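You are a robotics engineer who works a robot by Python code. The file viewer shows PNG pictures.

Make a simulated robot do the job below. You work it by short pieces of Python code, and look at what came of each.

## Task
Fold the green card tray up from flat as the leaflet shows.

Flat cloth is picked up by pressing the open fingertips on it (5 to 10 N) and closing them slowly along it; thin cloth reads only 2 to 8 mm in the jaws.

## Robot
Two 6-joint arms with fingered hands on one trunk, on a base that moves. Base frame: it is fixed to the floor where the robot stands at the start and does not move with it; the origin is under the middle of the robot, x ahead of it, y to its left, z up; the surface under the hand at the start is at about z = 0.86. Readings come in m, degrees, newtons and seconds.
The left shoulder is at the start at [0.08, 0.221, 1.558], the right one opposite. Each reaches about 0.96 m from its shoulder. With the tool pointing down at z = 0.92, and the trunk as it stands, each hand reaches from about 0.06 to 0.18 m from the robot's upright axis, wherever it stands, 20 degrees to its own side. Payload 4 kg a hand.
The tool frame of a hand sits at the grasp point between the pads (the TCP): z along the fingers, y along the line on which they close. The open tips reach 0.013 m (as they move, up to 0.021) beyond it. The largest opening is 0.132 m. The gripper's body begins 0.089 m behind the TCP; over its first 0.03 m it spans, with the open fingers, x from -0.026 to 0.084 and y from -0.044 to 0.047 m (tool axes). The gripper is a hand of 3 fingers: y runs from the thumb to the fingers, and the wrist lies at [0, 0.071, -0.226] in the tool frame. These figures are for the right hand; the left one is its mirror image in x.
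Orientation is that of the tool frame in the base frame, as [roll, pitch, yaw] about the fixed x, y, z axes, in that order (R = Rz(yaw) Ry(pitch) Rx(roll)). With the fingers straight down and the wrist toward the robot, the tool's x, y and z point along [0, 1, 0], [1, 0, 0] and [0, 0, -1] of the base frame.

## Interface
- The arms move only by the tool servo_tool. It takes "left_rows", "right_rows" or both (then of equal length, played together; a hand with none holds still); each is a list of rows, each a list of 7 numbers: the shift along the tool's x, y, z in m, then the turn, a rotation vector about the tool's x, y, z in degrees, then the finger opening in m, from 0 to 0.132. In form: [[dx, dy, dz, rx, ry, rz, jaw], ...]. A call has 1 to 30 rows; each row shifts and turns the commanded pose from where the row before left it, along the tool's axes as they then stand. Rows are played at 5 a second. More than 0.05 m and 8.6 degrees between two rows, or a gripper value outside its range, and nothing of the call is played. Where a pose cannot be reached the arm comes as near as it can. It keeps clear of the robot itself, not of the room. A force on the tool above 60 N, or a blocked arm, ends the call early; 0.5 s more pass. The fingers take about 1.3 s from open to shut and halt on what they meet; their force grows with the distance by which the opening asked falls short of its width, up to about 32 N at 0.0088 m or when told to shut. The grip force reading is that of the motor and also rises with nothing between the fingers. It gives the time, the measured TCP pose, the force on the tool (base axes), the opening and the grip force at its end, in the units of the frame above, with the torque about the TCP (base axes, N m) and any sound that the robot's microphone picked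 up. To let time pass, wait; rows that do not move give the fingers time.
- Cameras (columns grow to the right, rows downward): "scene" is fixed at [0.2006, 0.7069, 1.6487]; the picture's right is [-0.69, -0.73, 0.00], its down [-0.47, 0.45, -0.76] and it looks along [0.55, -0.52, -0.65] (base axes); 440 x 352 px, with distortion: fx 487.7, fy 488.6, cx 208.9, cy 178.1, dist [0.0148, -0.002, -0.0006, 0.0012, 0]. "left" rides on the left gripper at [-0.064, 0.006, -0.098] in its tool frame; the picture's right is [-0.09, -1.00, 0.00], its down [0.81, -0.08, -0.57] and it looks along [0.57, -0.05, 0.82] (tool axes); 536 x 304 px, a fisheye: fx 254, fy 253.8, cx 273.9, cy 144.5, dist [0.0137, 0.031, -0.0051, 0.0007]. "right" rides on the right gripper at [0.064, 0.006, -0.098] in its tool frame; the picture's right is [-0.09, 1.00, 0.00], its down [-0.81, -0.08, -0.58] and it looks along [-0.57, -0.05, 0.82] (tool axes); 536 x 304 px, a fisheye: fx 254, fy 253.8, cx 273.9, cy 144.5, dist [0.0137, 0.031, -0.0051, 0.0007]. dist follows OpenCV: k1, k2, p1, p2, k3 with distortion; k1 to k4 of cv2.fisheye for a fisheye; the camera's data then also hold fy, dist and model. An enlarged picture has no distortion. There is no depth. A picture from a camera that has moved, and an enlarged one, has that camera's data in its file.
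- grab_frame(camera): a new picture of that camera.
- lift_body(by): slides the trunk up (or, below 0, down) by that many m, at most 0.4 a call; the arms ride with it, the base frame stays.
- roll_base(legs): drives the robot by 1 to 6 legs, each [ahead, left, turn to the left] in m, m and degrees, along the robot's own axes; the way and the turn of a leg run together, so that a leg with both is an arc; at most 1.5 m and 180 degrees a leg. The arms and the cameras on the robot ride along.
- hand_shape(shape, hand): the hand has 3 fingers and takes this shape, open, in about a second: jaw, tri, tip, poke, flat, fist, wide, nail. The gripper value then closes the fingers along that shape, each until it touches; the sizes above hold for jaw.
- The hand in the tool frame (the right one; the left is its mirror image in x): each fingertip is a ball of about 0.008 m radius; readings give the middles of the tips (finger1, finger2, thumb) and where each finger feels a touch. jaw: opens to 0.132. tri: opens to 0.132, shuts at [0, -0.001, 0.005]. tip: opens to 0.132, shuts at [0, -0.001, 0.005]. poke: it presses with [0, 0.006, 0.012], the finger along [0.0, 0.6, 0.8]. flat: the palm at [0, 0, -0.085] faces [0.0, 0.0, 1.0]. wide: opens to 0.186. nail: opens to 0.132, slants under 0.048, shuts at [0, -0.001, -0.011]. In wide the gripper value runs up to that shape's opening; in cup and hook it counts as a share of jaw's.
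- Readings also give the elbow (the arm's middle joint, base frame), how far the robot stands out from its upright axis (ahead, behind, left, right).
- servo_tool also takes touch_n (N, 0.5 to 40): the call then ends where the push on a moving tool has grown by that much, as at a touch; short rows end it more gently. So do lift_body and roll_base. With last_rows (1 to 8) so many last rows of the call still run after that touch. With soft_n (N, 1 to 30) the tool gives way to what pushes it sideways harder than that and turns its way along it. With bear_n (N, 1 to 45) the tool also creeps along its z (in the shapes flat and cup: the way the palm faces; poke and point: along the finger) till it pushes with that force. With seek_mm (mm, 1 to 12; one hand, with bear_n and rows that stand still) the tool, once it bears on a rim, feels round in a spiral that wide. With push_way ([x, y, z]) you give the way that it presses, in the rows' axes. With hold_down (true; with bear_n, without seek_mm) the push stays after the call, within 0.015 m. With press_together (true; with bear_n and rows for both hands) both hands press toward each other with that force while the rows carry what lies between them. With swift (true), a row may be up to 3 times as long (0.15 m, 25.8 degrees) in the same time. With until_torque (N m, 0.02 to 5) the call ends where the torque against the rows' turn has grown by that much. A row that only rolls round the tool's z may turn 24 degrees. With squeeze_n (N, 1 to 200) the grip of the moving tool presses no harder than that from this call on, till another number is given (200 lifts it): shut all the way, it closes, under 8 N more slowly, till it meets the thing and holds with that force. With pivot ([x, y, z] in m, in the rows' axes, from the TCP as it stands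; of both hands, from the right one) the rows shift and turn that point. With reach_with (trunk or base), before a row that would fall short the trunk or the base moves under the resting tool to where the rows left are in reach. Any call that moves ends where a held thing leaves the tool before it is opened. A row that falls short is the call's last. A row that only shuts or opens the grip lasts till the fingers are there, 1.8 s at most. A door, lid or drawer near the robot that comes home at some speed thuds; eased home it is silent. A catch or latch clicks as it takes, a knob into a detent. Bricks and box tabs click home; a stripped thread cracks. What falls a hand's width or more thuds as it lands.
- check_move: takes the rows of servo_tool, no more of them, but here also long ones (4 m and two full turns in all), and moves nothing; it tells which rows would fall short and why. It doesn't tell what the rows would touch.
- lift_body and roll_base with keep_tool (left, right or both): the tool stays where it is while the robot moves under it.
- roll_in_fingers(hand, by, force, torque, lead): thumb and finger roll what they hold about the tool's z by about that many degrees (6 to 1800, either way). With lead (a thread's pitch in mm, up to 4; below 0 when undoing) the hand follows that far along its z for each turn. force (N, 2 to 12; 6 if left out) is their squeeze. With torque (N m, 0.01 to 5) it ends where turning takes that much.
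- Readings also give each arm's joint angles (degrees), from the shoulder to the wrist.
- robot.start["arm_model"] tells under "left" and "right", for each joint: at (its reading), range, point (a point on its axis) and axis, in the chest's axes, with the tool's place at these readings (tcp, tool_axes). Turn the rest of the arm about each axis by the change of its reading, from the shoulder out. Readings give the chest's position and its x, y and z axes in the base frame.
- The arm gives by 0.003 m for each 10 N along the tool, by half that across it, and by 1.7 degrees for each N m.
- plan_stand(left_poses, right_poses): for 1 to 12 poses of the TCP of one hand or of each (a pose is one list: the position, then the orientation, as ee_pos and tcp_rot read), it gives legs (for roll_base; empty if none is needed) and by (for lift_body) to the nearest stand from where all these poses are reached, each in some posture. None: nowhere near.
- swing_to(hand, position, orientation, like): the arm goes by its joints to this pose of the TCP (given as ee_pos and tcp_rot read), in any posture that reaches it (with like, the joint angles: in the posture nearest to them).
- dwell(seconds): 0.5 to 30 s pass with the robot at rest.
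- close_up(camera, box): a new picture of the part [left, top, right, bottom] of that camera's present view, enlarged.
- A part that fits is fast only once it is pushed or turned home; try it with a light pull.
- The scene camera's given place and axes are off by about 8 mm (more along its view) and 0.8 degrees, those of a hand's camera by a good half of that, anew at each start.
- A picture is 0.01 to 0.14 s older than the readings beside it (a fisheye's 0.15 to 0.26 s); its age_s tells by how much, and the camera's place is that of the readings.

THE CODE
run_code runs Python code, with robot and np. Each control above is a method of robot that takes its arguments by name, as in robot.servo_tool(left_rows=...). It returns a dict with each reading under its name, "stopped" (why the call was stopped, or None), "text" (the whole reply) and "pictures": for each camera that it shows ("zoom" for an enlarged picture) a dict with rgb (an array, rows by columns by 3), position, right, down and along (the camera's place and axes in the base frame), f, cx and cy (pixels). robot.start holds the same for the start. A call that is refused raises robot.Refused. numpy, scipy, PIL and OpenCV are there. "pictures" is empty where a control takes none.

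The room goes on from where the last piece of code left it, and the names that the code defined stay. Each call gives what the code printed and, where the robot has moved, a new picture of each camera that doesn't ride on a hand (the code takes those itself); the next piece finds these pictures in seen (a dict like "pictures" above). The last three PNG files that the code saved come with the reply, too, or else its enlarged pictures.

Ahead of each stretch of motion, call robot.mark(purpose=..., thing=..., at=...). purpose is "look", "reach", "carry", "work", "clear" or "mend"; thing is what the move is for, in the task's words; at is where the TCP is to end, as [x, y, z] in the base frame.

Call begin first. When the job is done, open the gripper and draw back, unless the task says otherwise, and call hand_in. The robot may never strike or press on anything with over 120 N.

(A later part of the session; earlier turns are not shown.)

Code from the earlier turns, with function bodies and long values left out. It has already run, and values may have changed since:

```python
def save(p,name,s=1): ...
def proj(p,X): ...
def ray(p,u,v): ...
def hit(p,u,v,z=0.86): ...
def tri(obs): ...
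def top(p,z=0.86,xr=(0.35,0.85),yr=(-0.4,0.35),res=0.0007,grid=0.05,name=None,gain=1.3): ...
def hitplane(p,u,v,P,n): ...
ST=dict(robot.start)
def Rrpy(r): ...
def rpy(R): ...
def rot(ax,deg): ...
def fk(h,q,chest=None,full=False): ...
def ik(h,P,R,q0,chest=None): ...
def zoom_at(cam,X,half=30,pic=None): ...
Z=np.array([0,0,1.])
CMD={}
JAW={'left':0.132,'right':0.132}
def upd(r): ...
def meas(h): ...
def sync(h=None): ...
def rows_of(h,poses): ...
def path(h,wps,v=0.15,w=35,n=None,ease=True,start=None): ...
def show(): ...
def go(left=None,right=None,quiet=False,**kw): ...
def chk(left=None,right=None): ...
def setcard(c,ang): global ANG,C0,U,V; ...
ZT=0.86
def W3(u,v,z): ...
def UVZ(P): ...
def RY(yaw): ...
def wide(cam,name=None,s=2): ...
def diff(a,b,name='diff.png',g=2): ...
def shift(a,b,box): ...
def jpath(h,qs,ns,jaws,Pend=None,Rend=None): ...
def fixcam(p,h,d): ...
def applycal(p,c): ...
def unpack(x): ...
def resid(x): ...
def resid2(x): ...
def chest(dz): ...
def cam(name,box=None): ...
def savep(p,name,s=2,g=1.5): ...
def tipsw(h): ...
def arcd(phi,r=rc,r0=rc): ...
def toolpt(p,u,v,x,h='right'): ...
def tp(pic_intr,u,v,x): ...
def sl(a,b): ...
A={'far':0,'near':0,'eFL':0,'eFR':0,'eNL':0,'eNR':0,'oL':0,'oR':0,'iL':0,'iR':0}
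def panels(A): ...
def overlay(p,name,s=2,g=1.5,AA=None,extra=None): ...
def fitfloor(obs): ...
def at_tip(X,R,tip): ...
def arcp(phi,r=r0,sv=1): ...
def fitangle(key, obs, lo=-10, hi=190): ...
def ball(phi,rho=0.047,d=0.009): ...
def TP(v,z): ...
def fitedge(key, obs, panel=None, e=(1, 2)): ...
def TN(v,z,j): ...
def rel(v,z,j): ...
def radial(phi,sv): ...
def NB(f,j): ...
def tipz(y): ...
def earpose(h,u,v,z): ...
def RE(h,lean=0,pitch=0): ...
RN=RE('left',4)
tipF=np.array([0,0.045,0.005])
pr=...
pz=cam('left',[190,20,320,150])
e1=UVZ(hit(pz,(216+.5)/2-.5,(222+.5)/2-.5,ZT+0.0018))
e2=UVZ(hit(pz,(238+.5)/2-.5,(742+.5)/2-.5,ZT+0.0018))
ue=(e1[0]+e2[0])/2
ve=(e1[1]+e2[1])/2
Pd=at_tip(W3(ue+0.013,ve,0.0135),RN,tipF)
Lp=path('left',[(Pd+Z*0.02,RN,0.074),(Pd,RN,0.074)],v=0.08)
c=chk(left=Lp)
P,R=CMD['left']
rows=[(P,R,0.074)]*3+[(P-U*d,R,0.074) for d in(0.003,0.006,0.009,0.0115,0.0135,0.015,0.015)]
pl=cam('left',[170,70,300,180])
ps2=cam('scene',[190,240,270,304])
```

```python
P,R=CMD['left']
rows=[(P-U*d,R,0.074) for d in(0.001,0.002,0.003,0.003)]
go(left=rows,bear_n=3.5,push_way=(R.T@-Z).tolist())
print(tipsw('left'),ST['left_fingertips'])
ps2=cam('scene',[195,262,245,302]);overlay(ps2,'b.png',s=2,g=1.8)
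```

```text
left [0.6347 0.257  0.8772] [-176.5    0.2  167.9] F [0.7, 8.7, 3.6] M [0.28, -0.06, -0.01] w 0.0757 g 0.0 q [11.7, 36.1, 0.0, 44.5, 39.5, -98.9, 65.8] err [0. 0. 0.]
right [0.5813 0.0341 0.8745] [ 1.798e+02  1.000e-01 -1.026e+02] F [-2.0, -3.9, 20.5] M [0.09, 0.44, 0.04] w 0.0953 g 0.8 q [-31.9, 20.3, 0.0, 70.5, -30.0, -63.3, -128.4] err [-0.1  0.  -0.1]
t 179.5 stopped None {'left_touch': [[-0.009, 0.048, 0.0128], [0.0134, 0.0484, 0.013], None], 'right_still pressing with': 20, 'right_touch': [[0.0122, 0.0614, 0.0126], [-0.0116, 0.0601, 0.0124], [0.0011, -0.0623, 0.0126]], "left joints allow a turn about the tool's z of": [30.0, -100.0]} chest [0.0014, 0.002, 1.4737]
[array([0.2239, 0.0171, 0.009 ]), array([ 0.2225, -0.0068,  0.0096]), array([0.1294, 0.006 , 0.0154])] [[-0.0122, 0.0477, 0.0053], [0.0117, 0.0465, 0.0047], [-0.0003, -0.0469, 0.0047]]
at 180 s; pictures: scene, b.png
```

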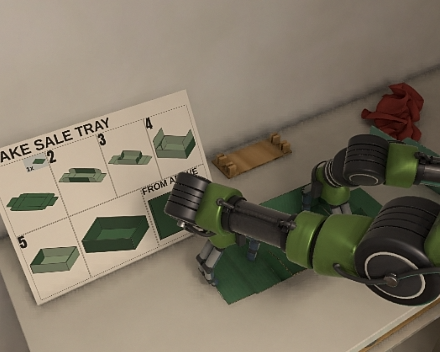

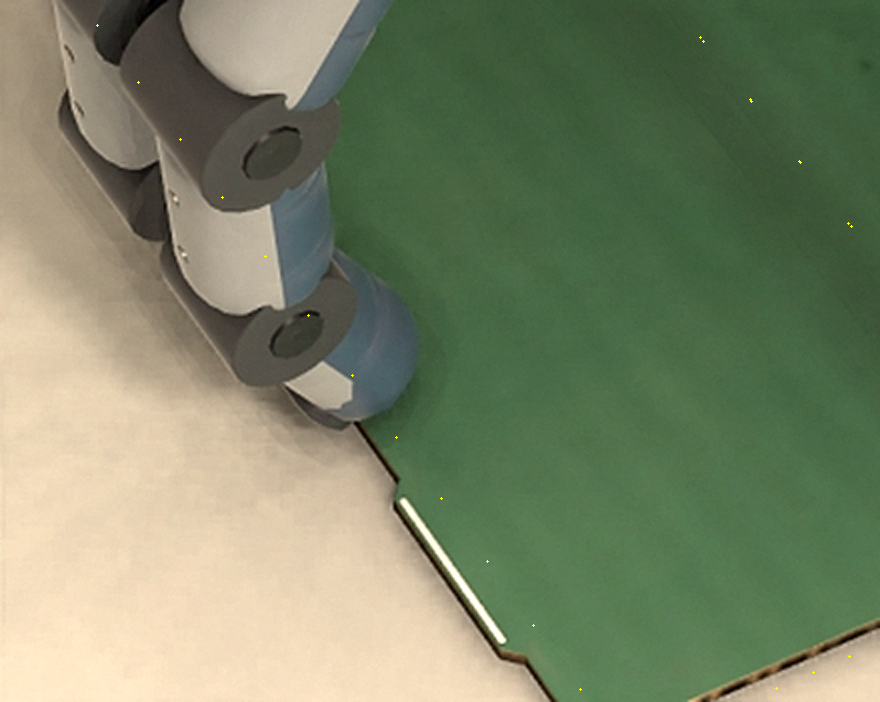

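```python
P,R=CMD['left'];tipn=np.array([0,0.047,0.005]);X0=P+R@tipn
def radU(phi,su): return -(su*U*np.cos(np.radians(phi))+Z*np.sin(np.radians(phi)))
def tanU(phi,su): return -su*U*np.sin(np.radians(phi))+Z*np.cos(np.radians(phi))
ds=[0.002,0.005,0.009,0.014,0.019,0.025,0.031,0.037,0.043,0.049,0.055,0.061,0.066,0.069]
rows=[]
for d in ds:
    Rr=rot(V,5.5*d/0.069)@R
    rows.append((at_tip(X0+tanU(22,1)*d,Rr,tipn),Rr,0.074))
c=chk(left=rows)
if 'every row' in c['text']:
    robot.mark(purpose="work",thing="left end wall of the green card tray",at=rows[-1][0].tolist())
    go(left=rows,bear_n=6,push_way=(R.T@radU(22,1)).tolist())
    print(tipsw('left'),ST['left_fingertips'])
    ps=cam('scene');pl=cam('left');overlay(pl,'a.png',s=2);overlay(ps,'b.png',s=2)
```

```text
every row is in reach
left fingertips at the last pose, as now bent (base frame): [[0.649, 0.272, 0.933], [0.625, 0.278, 0.933], [0.617, 0.184, 0.932]]
left [0.6266 0.2328 0.9384] [178.7   0.  167.6] F [0.7, -0.4, 0.1] M [0.0, 0.0, -0.01] w 0.0746 g 0.1 q [7.6, 30.0, 0.0, 65.8, 38.0, -106.8, 77.8] err [0. 0. 0.]
right [0.5814 0.034  0.8745] [ 179.8    0.2 -102.6] F [-0.7, -1.8, 19.9] M [0.05, 0.42, 0.07] w 0.0954 g 0.9 q [-32.0, 20.3, 0.0, 70.4, -30.0, -63.3, -128.3] err [ 0.  -0.1 -0.1]
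t 182.8 stopped None {'right_still pressing with': 20, 'right_touch': [[0.0123, 0.0607, 0.0135], [-0.0108, 0.0595, 0.0128], [0.0003, -0.0628, 0.0133]], "left joints allow a turn about the tool's z of": [20.0, -90.0]} chest [0.0017, 0.001, 1.4736]
[array([0.1957, 0.0144, 0.0729]), array([ 0.1953, -0.0094,  0.0732]), array([0.1043, 0.0031, 0.0726])] [[-0.0119, 0.0444, 0.0065], [0.0119, 0.0441, 0.0062], [-0.0003, -0.0469, 0.0047]]
at 183 s; pictures: scene, a.png, b.png
```

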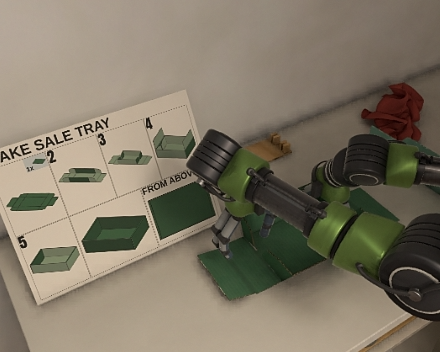

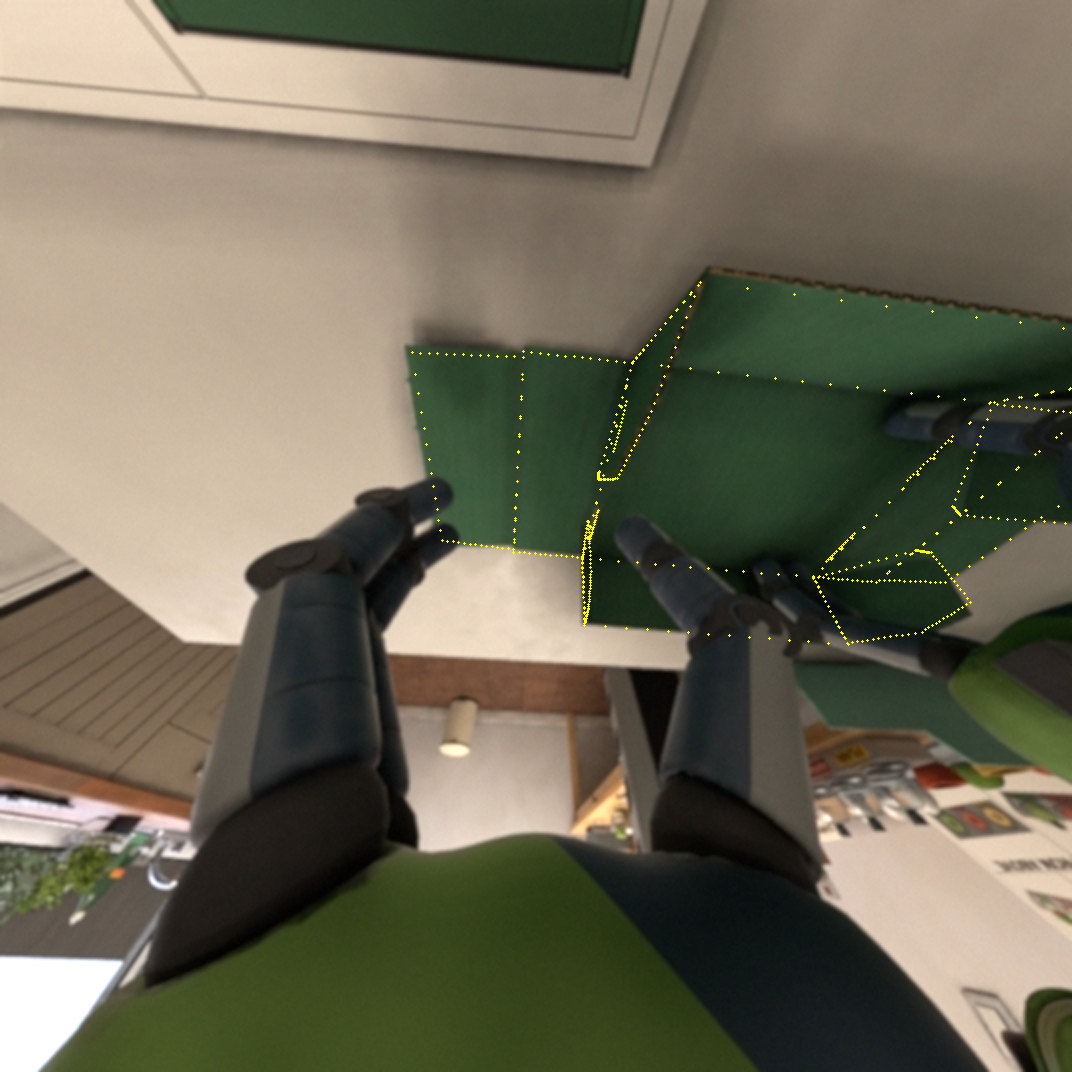

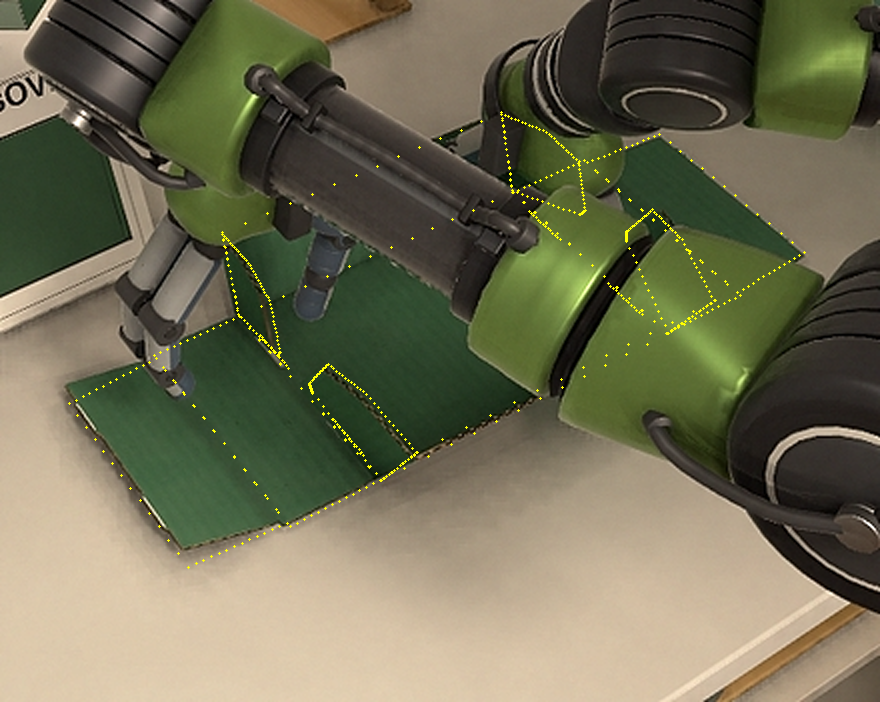

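```python
ps2=cam('scene',[190,250,280,322]);
fitfloor([(pl,525,346,2,(0.1633,0.069)),(pl,513,550,2,(0.1633,-0.069)),(ps,282,525,2,(0.1633,-0.069)),(pr,286,213,2,(-0.1633,0.069)),(pr,783,154,2,(-0.1633,-0.069)),(ps,804,252,2,(-0.223,-0.063))])
fitangle('iL',[(ps,182,548,2,'iL',2),(ps,66,385,2,'iL',1),(pl,406,346,2,'iL',1)])
overlay(ps2,'a.png',s=2,g=1.8)
```

```text
card [0.5918 0.0868 0.    ] -13.15 [ 0.2  1.3  0.7  1.3 -0.8 -1.2  0.2 -1.2  1.  -2.1 -1.4  1.8]
iL 11.4 [ 3.   1.8  1.4  0.9 -4.  -0.7]
at 183 s; pictures: a.png
```

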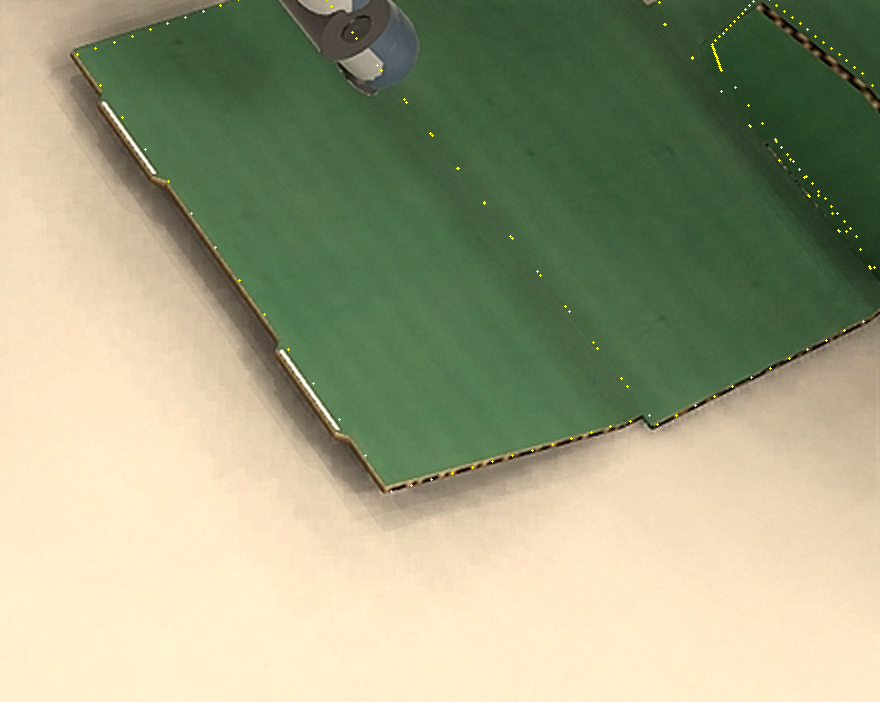

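```python
def fpose(h,u,z,lean,j,pitch=0,v=0.0,tip='outer'):
    # pose with the outer or inner digit's ball centre at (su*u, v, z); both hands at yaw 90
    su=1 if h=='left' else -1
    R=rot(U,-pitch)@rot(V,-su*lean)@RY(90)
    fing=np.array([0,j/2+0.008,0.005]);th=np.array([0,-(j/2+0.009),0.004])
    t=fing if (h=='left')==(tip=='outer') else th
    return (at_tip(W3(su*u,v,z),R,t),R,j)
sync('left')
Lp=path('left',[fpose('left',0.228,0.045,3,0.06),fpose('left',0.2375,0.02,6,0.052),fpose('left',0.236,0.0102,6,0.052)],v=0.10)
c=chk(left=Lp)
if 'every row' in c['text']:
    robot.mark(purpose="reach",thing="left end wall of the green card tray",at=Lp[-1][0].tolist())
    go(left=Lp)
    print(tipsw('left'),ST['left_fingertips'])
    ps2=cam('scene',[190,240,270,304]);overlay(ps2,'b.png',s=2,g=1.8)
```

```text
every row is in reach
left fingertips at the last pose, as now bent (base frame): [[0.66, 0.324, 0.867], [0.637, 0.328, 0.867], [0.628, 0.238, 0.879]]
left [0.6386 0.2839 0.8787] [-1.740e+02  1.000e-01  1.666e+02] F [-0.2, 0.0, -0.7] M [0.01, 0.0, -0.03] w 0.052 g 0.1 q [14.9, 41.6, 0.0, 33.8, 39.9, -98.8, 59.6] err [ 0.7 -0.3 -0. ]
right [0.5814 0.0341 0.8745] [ 179.8    0.2 -102.6] F [-1.1, -2.4, 19.9] M [0.06, 0.45, 0.07] w 0.0954 g 0.8 q [-32.0, 20.3, 0.0, 70.5, -30.0, -63.3, -128.3] err [ 0.   0.  -0.1]
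t 185.4 stopped None {'right_still pressing with': 20, 'right_touch': [[0.0113, 0.0599, 0.0132], [-0.0112, 0.0603, 0.0129], [0.0007, -0.0619, 0.0124]], "left joints allow a turn about the tool's z of": [10.0, -100.0]} chest [0.0019, 0.0013, 1.4736]
[array([0.2366, 0.0134, 0.0233]), array([ 0.2372, -0.0113,  0.0229]), array([0.1687, 0.0005, 0.0314])] [[-0.0125, 0.0334, -0.0081], [0.0122, 0.0339, -0.0078], [0.0001, -0.035, -0.0091]]
at 185 s; pictures: scene, b.png
```

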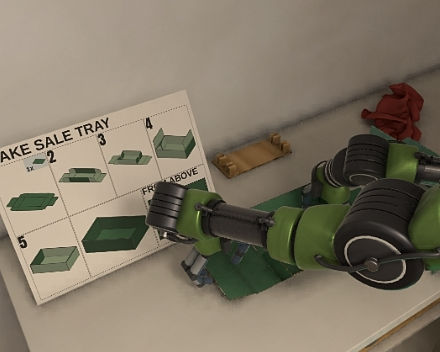

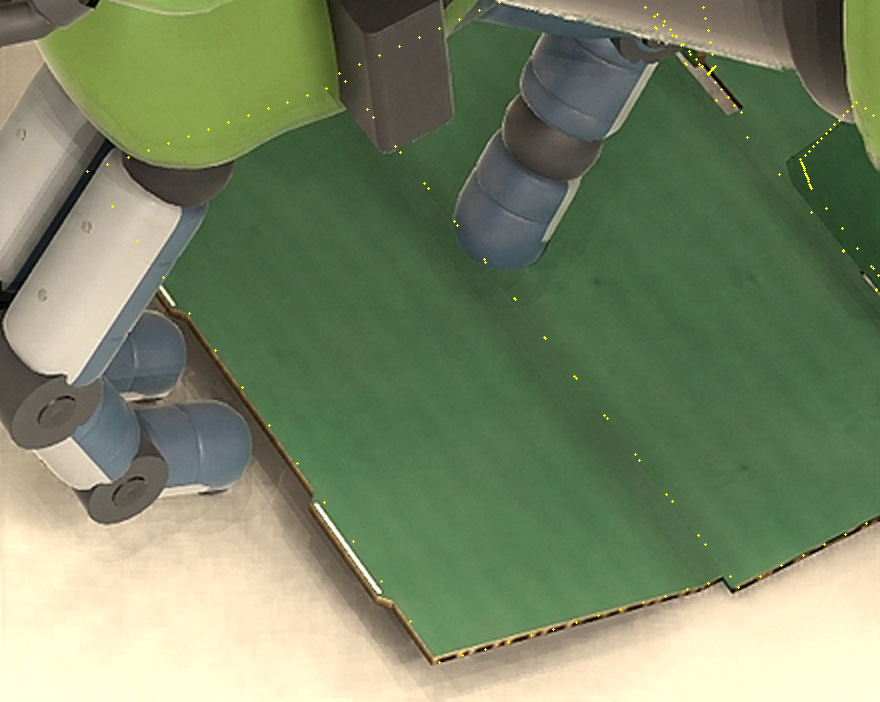

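```python
P,R=CMD['left']
P1=P-Z*0.0115
go(left=[(P-Z*0.005,R,0.052),(P-Z*0.010,R,0.052),(P1,R,0.052)],quiet=True)
rows=[(P1,R,0.052)]+[(P1-U*d,R,0.052) for d in(0.003,0.006,0.010,0.014,0.018,0.022,0.025)]
robot.mark(purpose="work",thing="left end wall of the green card tray",at=rows[-1][0].tolist())
go(left=rows,bear_n=1.5,push_way=(R.T@-Z).tolist())
print(tipsw('left'),ST['left_fingertips'])
ps2=cam('scene',[190,240,270,304]);overlay(ps2,'b.png',s=2,g=1.8)
pl=cam('left');overlay(pl,'a.png',s=2)
```

```text
left [0.6326 0.2586 0.8636] [-174.1    0.   166.6] F [0.7, 0.3, 1.6] M [0.07, 0.02, -0.03] w 0.0519 g 0.1 q [12.6, 39.4, 0.0, 35.5, 40.6, -97.0, 60.8] err [0. 0. 0.]
right [0.5814 0.0341 0.8745] [ 179.8    0.2 -102.6] F [-0.8, -1.8, 19.6] M [0.02, 0.39, 0.04] w 0.0954 g 0.5 q [-31.9, 20.3, 0.0, 70.4, -30.0, -63.3, -128.3] err [ 0.   0.  -0.1]
t 188.4 stopped None {'left_touch': [None, [0.0121, 0.0301, -0.0018], None], 'right_still pressing with': 20, 'right_touch': [[0.0123, 0.0605, 0.0125], [-0.0111, 0.0599, 0.0129], [0.0004, -0.0612, 0.0125]], "left joints allow a turn about the tool's z of": [10.0, -100.0]} chest [0.0018, 0.0013, 1.4737]
[array([0.2106, 0.0133, 0.0082]), array([ 0.2112, -0.0114,  0.0079]), array([0.1427, 0.0004, 0.0162])] [[-0.0125, 0.0334, -0.0081], [0.0122, 0.0339, -0.0078], [0.0001, -0.035, -0.0091]]
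at 188 s; pictures: scene, b.png, a.png
```

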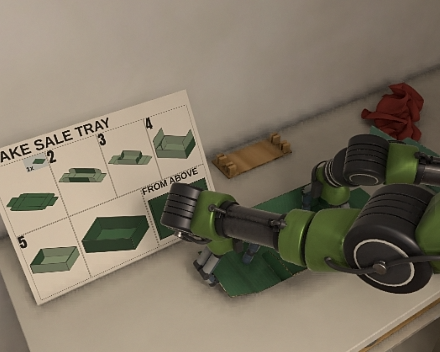

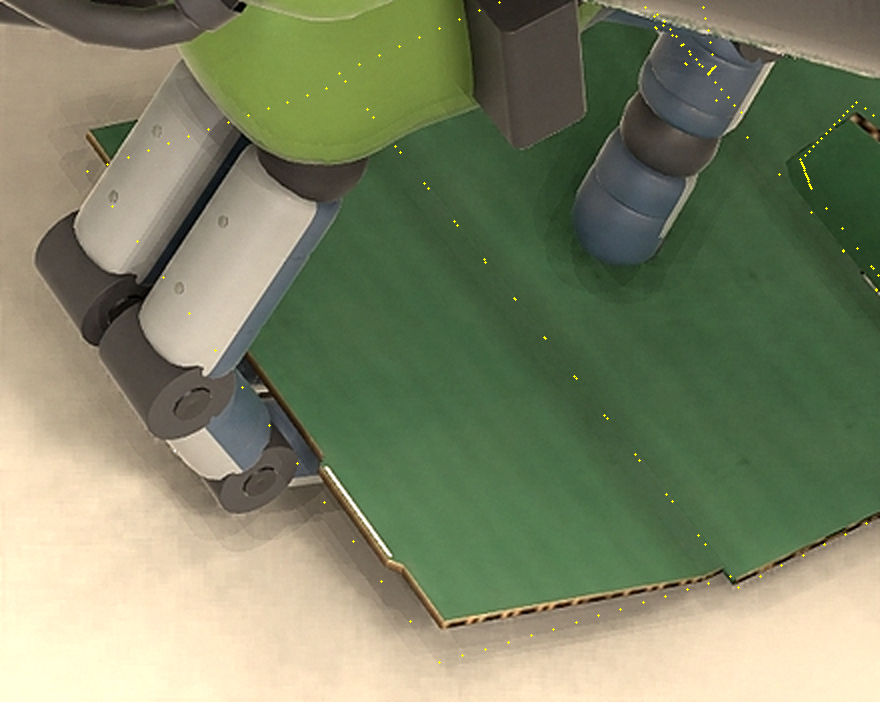

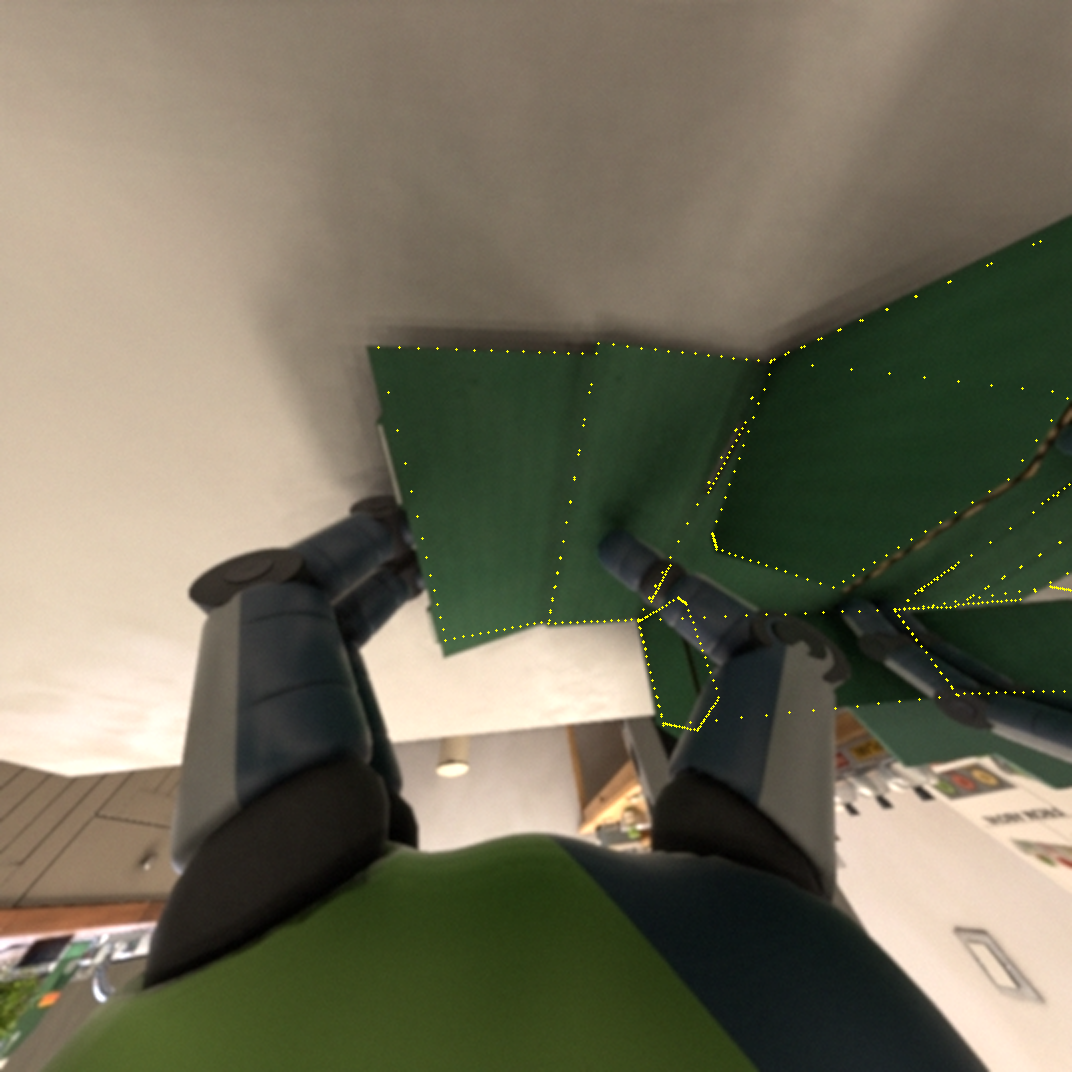

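```python
sync('left')
tipn=np.array([0,0.0337,-0.008]);HO=0.105
def npose(s,z,lean,pitch):
    R=rot(U,-pitch)@rot(V,-lean)@RY(90);return (at_tip(W3(HO+s,0,z),R,tipn),R,0.052)
wps=[]
for a,rho,le,pi in[(10,0.103,7,0),(20,0.100,8,2),(35,0.099,8,5),(50,0.099,9,8),(65,0.099,10,10),(80,0.099,11,11),(92,0.099,12,12),(102,0.098,12,12)]:
    wps.append(npose(rho*np.cos(np.radians(a)),rho*np.sin(np.radians(a))+0.001,le,pi))
Lp=path('left',wps,v=0.055)
print(len(Lp));c=chk(left=Lp)
if 'every row' in c['text']:
    robot.mark(purpose="work",thing="left end wall of the green card tray",at=Lp[-1][0].tolist())
    go(left=Lp)
    print(tipsw('left'))
    A.update(oL=93,iL=28,eFL=92,eNL=92)
    ps=cam('scene');pl=cam('left');pr=cam('right')
    overlay(ps,'a.png',s=2);overlay(pl,'b.png',s=2);overlay(pr,'c.png',s=2)
```

```text
18
every row is in reach
left fingertips at the last pose, as now bent (base frame): [[0.623, 0.167, 0.959], [0.6, 0.172, 0.954], [0.593, 0.105, 0.971]]
left [0.6048 0.1361 0.9562] [-168.1   12.1  166.9] F [0.0, 1.5, 0.5] M [0.05, 0.01, 0.0] w 0.0519 g 0.0 q [4.2, 20.3, 0.0, 80.0, 53.9, -102.5, 78.3] err [1.5 0.7 0.1]
right [0.5814 0.0342 0.8745] [ 179.8    0.2 -102.6] F [-0.3, -2.6, 19.3] M [0.06, 0.39, 0.07] w 0.0956 g 0.2 q [-31.9, 20.4, 0.0, 70.3, -30.0, -63.3, -128.3] err [ 0.   0.1 -0.1]
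t 192.7 stopped None {'left_touch': [None, [0.016, 0.031, 0.001], None], 'right_still pressing with': 20, 'right_touch': [[0.0138, 0.0619, 0.0128], [-0.0107, 0.0617, 0.0129], [0.0009, -0.0622, 0.0127]], "left joints allow a turn about the tool's z of": [20.0, -90.0]} chest [0.0014, 0.0011, 1.4736]
[array([0.0853, 0.0134, 0.0998]), array([ 0.0857, -0.0106,  0.0943]), array([ 0.0186, -0.002 ,  0.1119])]
at 193 s; pictures: scene, a.png, b.png, c.png
```

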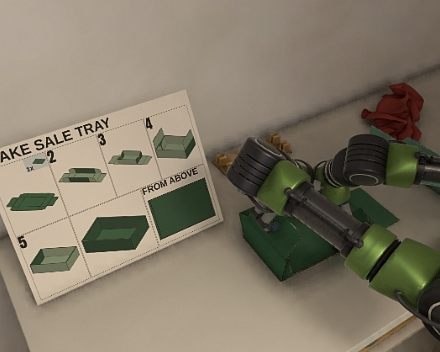

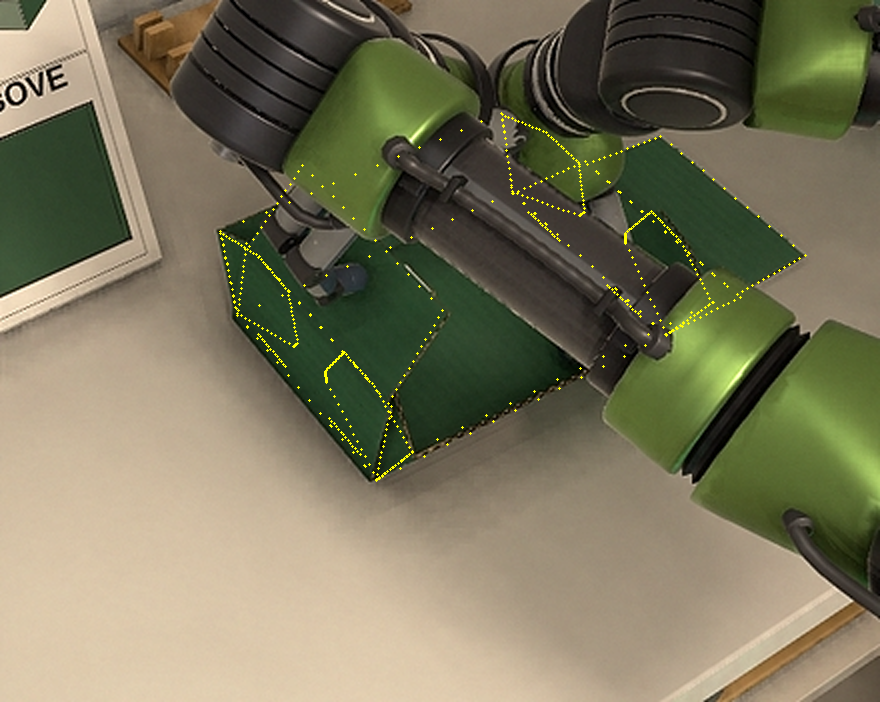

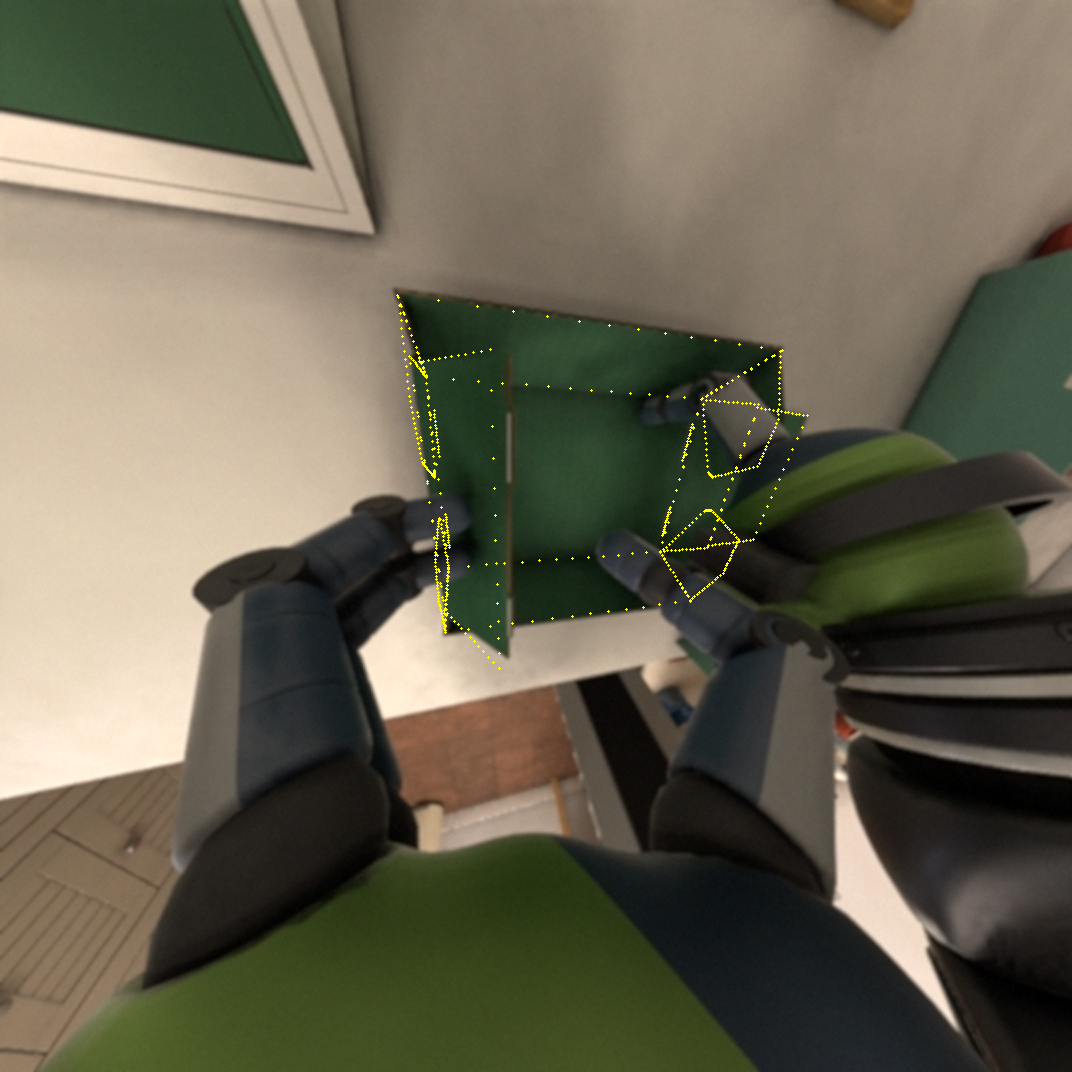

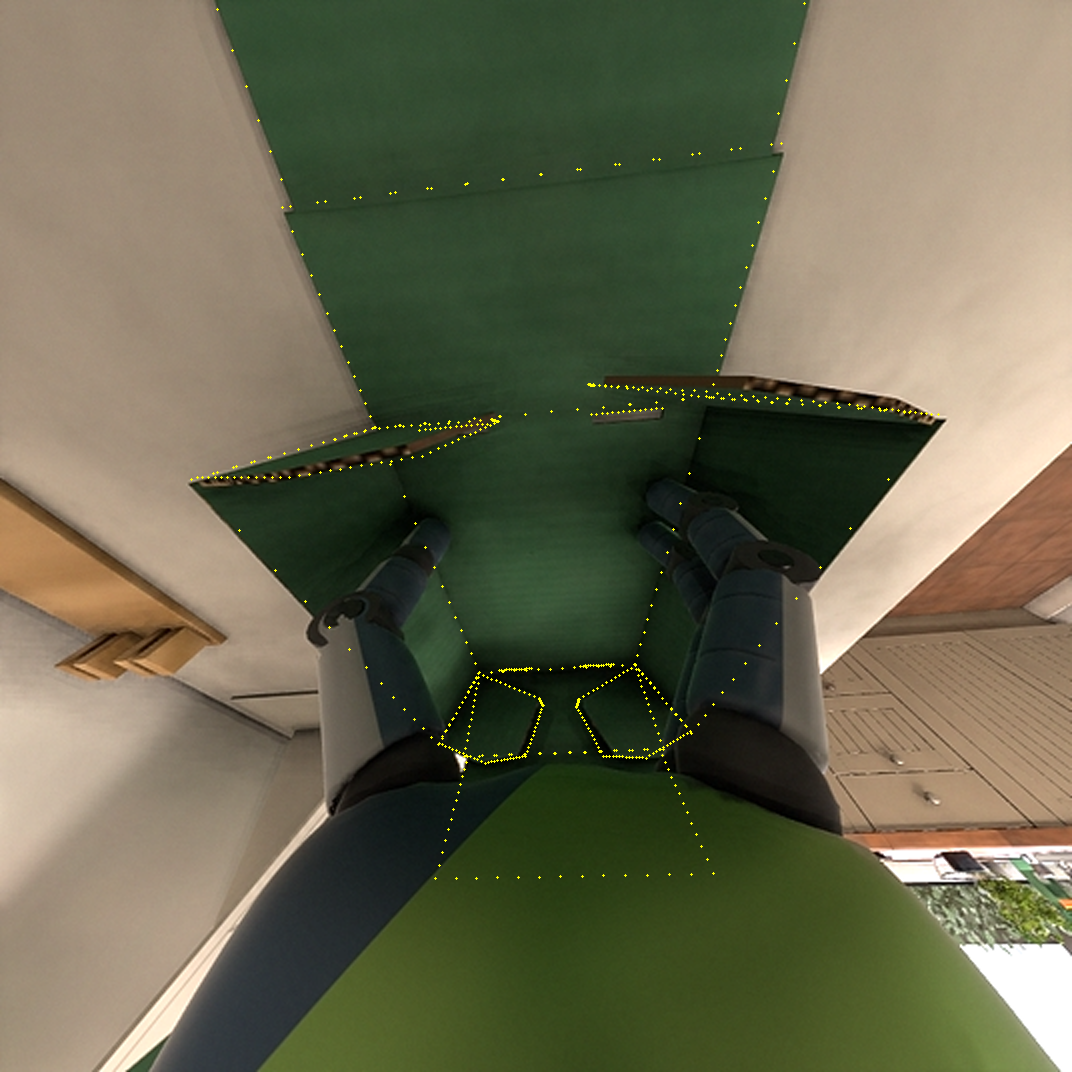

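```python
sync()
P0,R0=CMD['left']
L0=path('left',[(P0+Z*0.037+U*0.012,R0,0.06)],n=4,ease=False)
RH=RY(170)
Lp=L0+path('left',[(W3(0.075,0,0.125),rot(U,-5)@rot(V,-5)@RY(130),0.08),(W3(0.066,0,0.075),RH,0.08),(W3(0.065,0,0.02),RH,0.08)],start=L0[-1],n=17)
P1,R1=CMD['right']
PhR,RhR,_=fpose('right',0.236,0.075,4,0.066)
Rp=[(P1,R1,JAW['right'])]*3+path('right',[(P1+Z*0.06,R1,0.0975),(P1+Z*0.085-U*0.03,rot(Z,-15)@R1,0.1),(W3(-0.15,0,0.1),RY(125),0.12),(PhR,RhR,0.132)],n=18)
print(len(Lp),len(Rp));c=chk(left=Lp,right=Rp)
for nm,(P,R,j) in dict(h=(PhR,RhR,0),d=fpose('right',0.236,0.01,4,0.066),e=fpose('right',0.085,0.1,12,0.05),f=fpose('right',0.115,0.03,10,0.04),g=fpose('right',0.22,0.06,25,0.04)).items():
    q,e=ik('right',P,R,[-30,20,0,70,-30,-63,-40]);print(nm,q.round(0),round(e,2))
```

```text
21 21
right hand would fall short: row 20 (row 20: joint 5 at its end (1 is at the shoulder); short by 0.006 m and 5.0 degrees; the last pose is in reach with the trunk moved by 0.05 m; with reach_with the robot looks for a place from which the rows are in reach)
left fingertips at the last pose, as now bent (base frame): [[0.579, 0.174, 0.887], [0.569, 0.152, 0.887], [0.637, 0.136, 0.888]]
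right fingertips at the last pose, as now bent (base frame): [[0.546, -0.044, 0.931], [0.569, -0.05, 0.932], [0.532, -0.157, 0.925]]
h [ -19.   20.    0.   82.  -34. -115.  -70.] 13.85
d [ -19.   21.    0.   70.  -32. -109.  -63.] 0.0
e [ -28.   33.    0.   67.  -23. -115.  -57.] 12.45
f [ -27.   30.    0.   61.  -24. -109.  -54.] 0.0
g [ -11.   15.    0.   90.  -15. -110.  -71.] 0.0
at 193 s; pictures: scene
```

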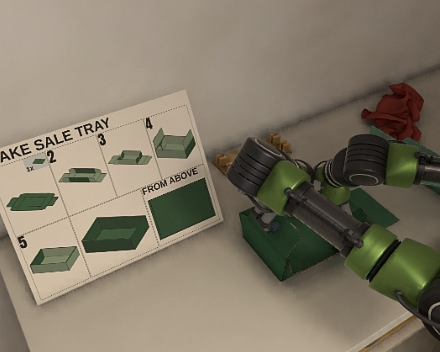

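```python
for dz in(0.05,0.07,0.085):
    print(dz)
    for nm,(P,R,j) in dict(h=fpose('right',0.236,0.065,4,0.066),d=fpose('right',0.236,0.01,4,0.066),n=fpose('right',0.2,0.06,0,0.066),e=fpose('right',0.085,0.1,12,0.05,12),f=fpose('right',0.115,0.03,10,0.04),f2=fpose('right',0.115,0.03,0,0.01),g=fpose('right',0.22,0.06,25,0.04),k=fpose('right',0.125,0.08,20,0.04)).items():
        q,e=ik('right',P,R,[-30,20,0,70,-30,-63,-40],chest(dz));print(' ',nm,q.round(0),round(e,2))
    for nm,(P,R) in dict(l=(W3(0.065,0,0.012),RY(170)),l2=(W3(0.065,0,0.1),RY(170))).items():
        q,e=ik('left',P,R,[-4,13,0,90,10,-64,160],chest(dz));print(' ',nm,q.round(0),round(e,2))
```

```text
0.05
  h [ -19.   21.    0.   71.  -32. -110.  -64.] 0.0
  d [ -19.   23.    0.   59.  -30. -101.  -58.] 0.0
  n [ -24.   27.    0.   60.  -33. -110.  -58.] 0.0
  e [ -32.   26.    0.   70.  -29. -107.  -47.] 0.0
  f [ -27.   32.    0.   49.  -23. -100.  -50.] 0.0
  f2 [ -29.   38.    0.   35.  -29. -101.  -47.] 0.0
  g [ -11.   14.    0.   82.  -14. -102.  -69.] 0.0
  k [ -22.   24.    0.   71.  -17. -106.  -58.] 0.0
  l [ -5.  14.   0.  69.  16. -47. 155.] 0.0
  l2 [ -5.  13.   0.  86.  13. -61. 160.] 0.0
0.07
  h [ -19.   21.    0.   67.  -31. -107.  -62.] 0.0
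  d [-19.  24.   0.  54. -30. -98. -56.] 0.0
  n [ -24.   28.    0.   55.  -32. -107.  -56.] 0.0
  e [ -32.   26.    0.   66.  -28. -104.  -46.] 0.0
  f [-27.  34.   0.  42. -23. -96. -49.] 0.0
  f2 [-29.  43.   0.  22. -29. -94. -43.] 0.0
  g [-11.  14.   0.  79. -14. -99. -68.] 0.0
  k [ -22.   24.    0.   68.  -17. -103.  -57.] 0.0
  l [ -5.  15.   0.  65.  17. -43. 154.] 0.0
  l2 [ -5.  13.   0.  83.  13. -58. 159.] 0.0
0.085
  h [ -19.   22.    0.   64.  -31. -105.  -60.] 0.0
  d [-19.  25.   0.  49. -30. -95. -54.] 0.0
  n [ -24.   29.    0.   51.  -32. -104.  -54.] 0.0
  e [ -32.   26.    0.   63.  -28. -102.  -45.] 0.0
  f [-27.  36.   0.  36. -23. -92. -47.] 0.0
  f2 [-29.  47.   0.  12. -29. -88. -40.] 4.31
  g [-11.  14.   0.  76. -14. -96. -67.] 0.0
  k [ -22.   24.    0.   65.  -16. -101.  -56.] 0.0
  l [ -5.  16.   0.  61.  18. -40. 152.] 0.0
  l2 [ -5.  13.   0.  80.  14. -56. 158.] 0.0
at 193 s; pictures: none, as the robot has not moved
```

```python
robot.mark(purpose="clear",thing="left end wall of the green card tray",at=(meas('left')[0]+[0,0,0.07]).tolist())
r=robot.lift_body(by=0.07,keep_tool='right');upd(r);sync();show()
A.update(oL=48,iL=12,eFL=82,eNL=82)
ps=cam('scene');pl=cam('left');overlay(ps,'a.png',s=2);overlay(pl,'b.png',s=2)
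RH=RY(170)
Lp=path('left',[(W3(0.066,0,0.125),rot(U,-5)@rot(V,-5)@RY(130),0.07),(W3(0.066,0,0.07),RH,0.08),(W3(0.065,0,0.019),RH,0.08)],n=18)
P1,R1=CMD['right']
PhR,RhR,_=fpose('right',0.236,0.07,4,0.066)
Rp=path('right',[(P1+Z*0.06,R1,0.0975),(P1+Z*0.085-U*0.03,rot(Z,-15)@R1,0.1),(W3(-0.15,0,0.1),RY(125),0.12),(PhR,RhR,0.132)],n=18)
c=chk(left=Lp,right=Rp)
```

```text
left [0.6033 0.1352 1.0255] [-168.2   12.   166.8] F [-0.6, 0.8, -0.5] M [0.01, -0.02, 0.02] w 0.0519 g 0.1 q [4.2, 20.2, 0.0, 80.3, 54.0, -102.6, 78.4] err [0. 0. 0.]
right [0.5819 0.0343 0.8745] [ 179.8    0.2 -102.6] F [-0.4, -3.3, 22.2] M [0.05, 0.42, 0.06] w 0.0955 g 0.8 q [-32.0, 23.3, 0.0, 54.2, -34.6, -52.1, -119.9] err [0. 0. 0.]
t 194.5 stopped None {'right_still pressing with': 20, 'right_touch': [[0.0123, 0.0625, 0.0122], [-0.011, 0.0611, 0.0132], [0.0004, -0.0621, 0.0131]]} chest [0.0013, 0.0007, 1.5411]
every row is in reach
left fingertips at the last pose, as now bent (base frame): [[0.581, 0.175, 0.887], [0.571, 0.153, 0.887], [0.639, 0.137, 0.888]]
right fingertips at the last pose, as now bent (base frame): [[0.546, -0.043, 0.927], [0.569, -0.05, 0.927], [0.531, -0.157, 0.92]]
at 194 s; pictures: scene, a.png, b.png
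```

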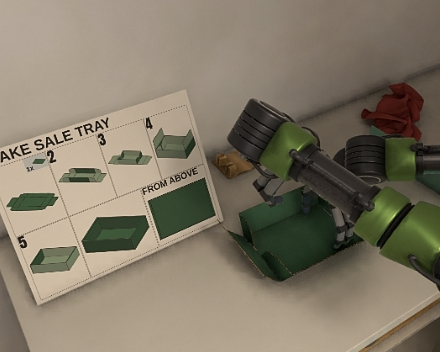

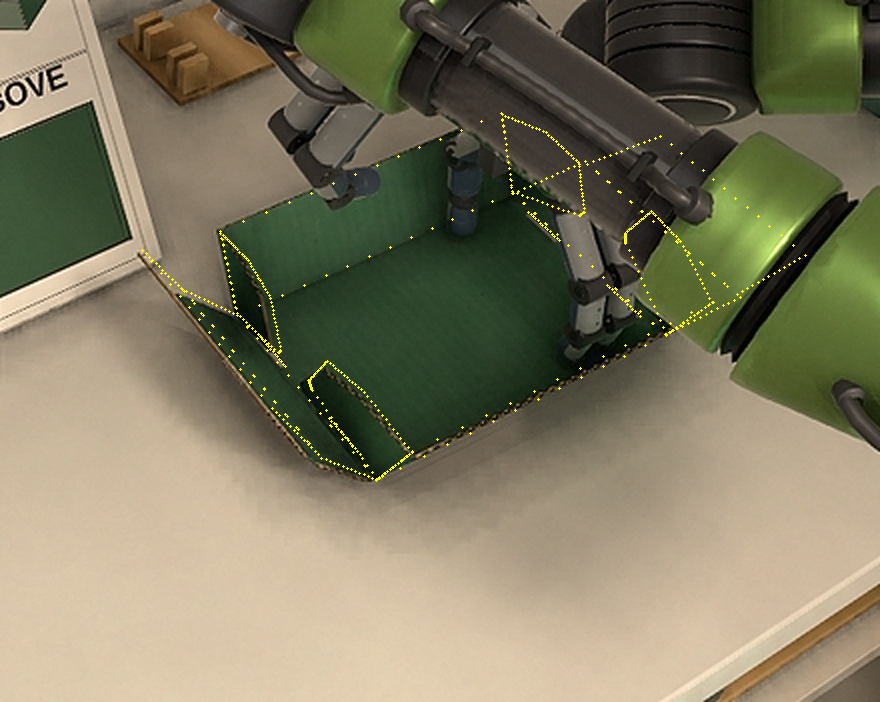

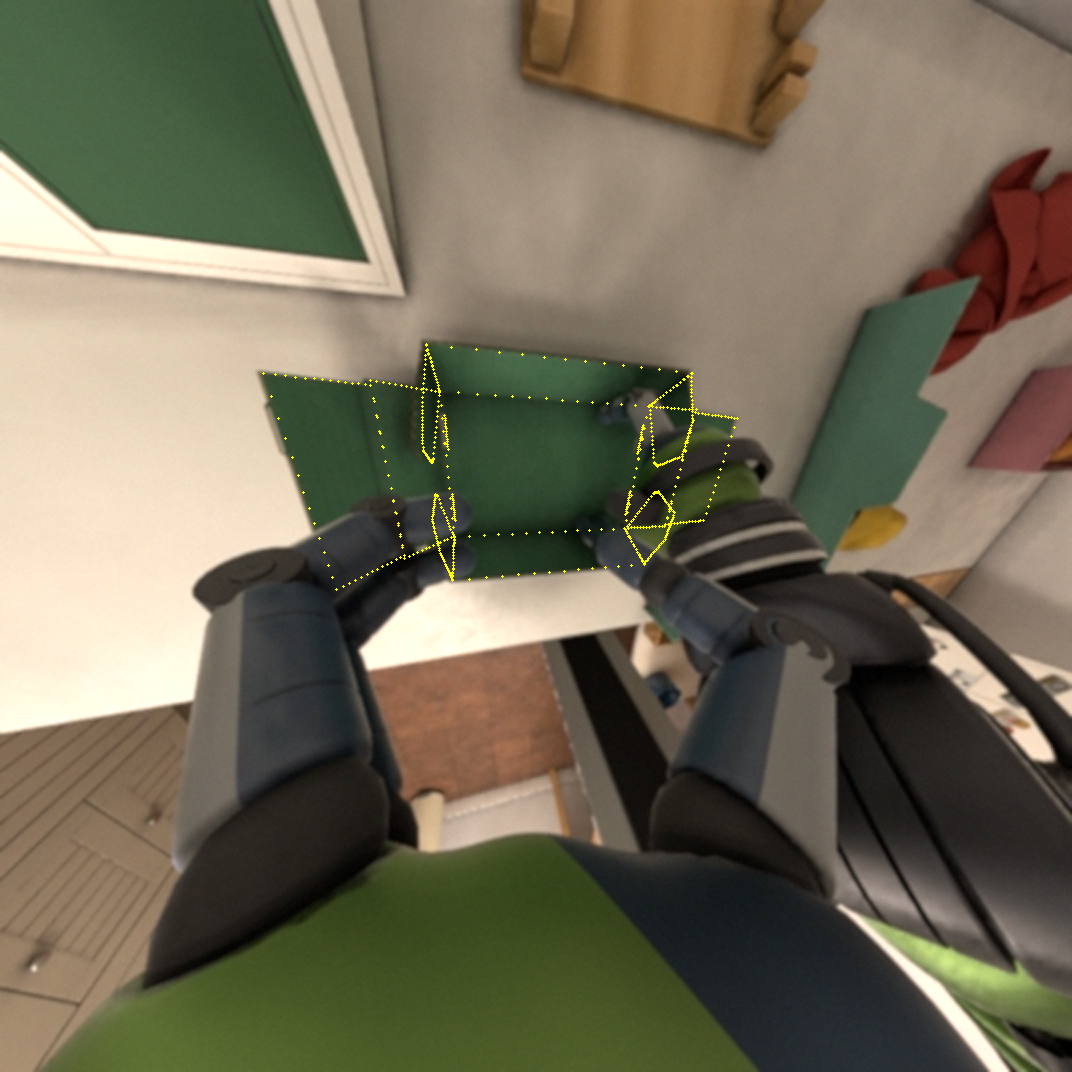

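```python
robot.mark(purpose="reach",thing="right end wall of the green card tray",at=PhR.tolist())
go(left=Lp,right=Rp);sync()
r=robot.hand_shape(shape='nail',hand='right');upd(r);JAW['right']=0.132
robot.mark(purpose="work",thing="floor of the green card tray (hold it down)",at=W3(0.065,0,0.013).tolist())
go(left=[(CMD['left'][0],CMD['left'][1],0.08)]*5,bear_n=25,hold_down=True);sync()
print(tipsw('left'),tipsw('right'))
A.update(eFL=75,eNL=75)
ps=cam('scene');pl=cam('left');pr=cam('right')
overlay(ps,'a.png',s=2);overlay(pl,'b.png',s=2);overlay(pr,'c.png',s=2)
```

```text
left [0.6091 0.15   0.8799] [ 179.9   -0.4 -113.2] F [0.1, 0.8, -0.8] M [0.02, 0.01, -0.02] w 0.0793 g 0.1 q [-5.2, 14.1, 0.0, 68.7, 16.5, -45.3, 154.4] err [ 2.5 -0.1  0.9]
right [ 0.5434 -0.1039  0.9277] [176.1   0.2 166.7] F [-0.6, -0.4, -0.3] M [0.01, -0.01, -0.03] w 0.1317 g 0.0 q [-19.9, 19.5, 0.0, 69.9, -31.4, -108.0, -61.6] err [-4.2 -1.4 -9.2]
t 198.6 stopped None {"left joints allow a turn about the tool's z of": [100.0, -10.0], "right joints allow a turn about the tool's z of": [20.0, -110.0]} chest [0.0038, 0.0, 1.5425]
left [0.611  0.149  0.8756] [ 1.797e+02 -1.000e-01 -1.131e+02] F [-3.5, -0.7, 27.4] M [0.24, 0.53, 0.01] w 0.0788 g 0.1 q [-5.4, 15.6, 0.0, 65.6, 16.4, -44.1, 154.3] err [0. 0. 0.]
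right [ 0.5425 -0.1035  0.9276] [176.1   0.3 166.6] F [0.1, 0.6, -0.6] M [0.03, -0.01, -0.02] w 0.1317 g 0.0 q [-19.8, 19.9, 0.0, 69.0, -31.3, -107.7, -61.4] err [-0.9  0.4 -0.1]
t 201.1 stopped None {'left_mean force': [-1.47, -0.02, 18.06], 'left_still pressing with': 25, 'left_touch': [[-0.0124, 0.0527, 0.0141], [0.0116, 0.052, 0.0137], [0.0004, -0.0528, 0.0135]], 'right_mean force': [0.14, -0.18, -0.25], "left joints allow a turn about the tool's z of": [90.0, -10.0]} chest [-0.0005, -0.0014, 1.5422]
[array([ 0.0855, -0.0428,  0.0112]), array([ 0.0616, -0.047 ,  0.0101]), array([0.0564, 0.0516, 0.0109])] [array([-0.1221, -0.0165,  0.0674]), array([-0.1222,  0.0076,  0.0674]), array([-0.2711, -0.0055,  0.0586])]
at 201 s; pictures: scene, a.png, b.png, c.png
```

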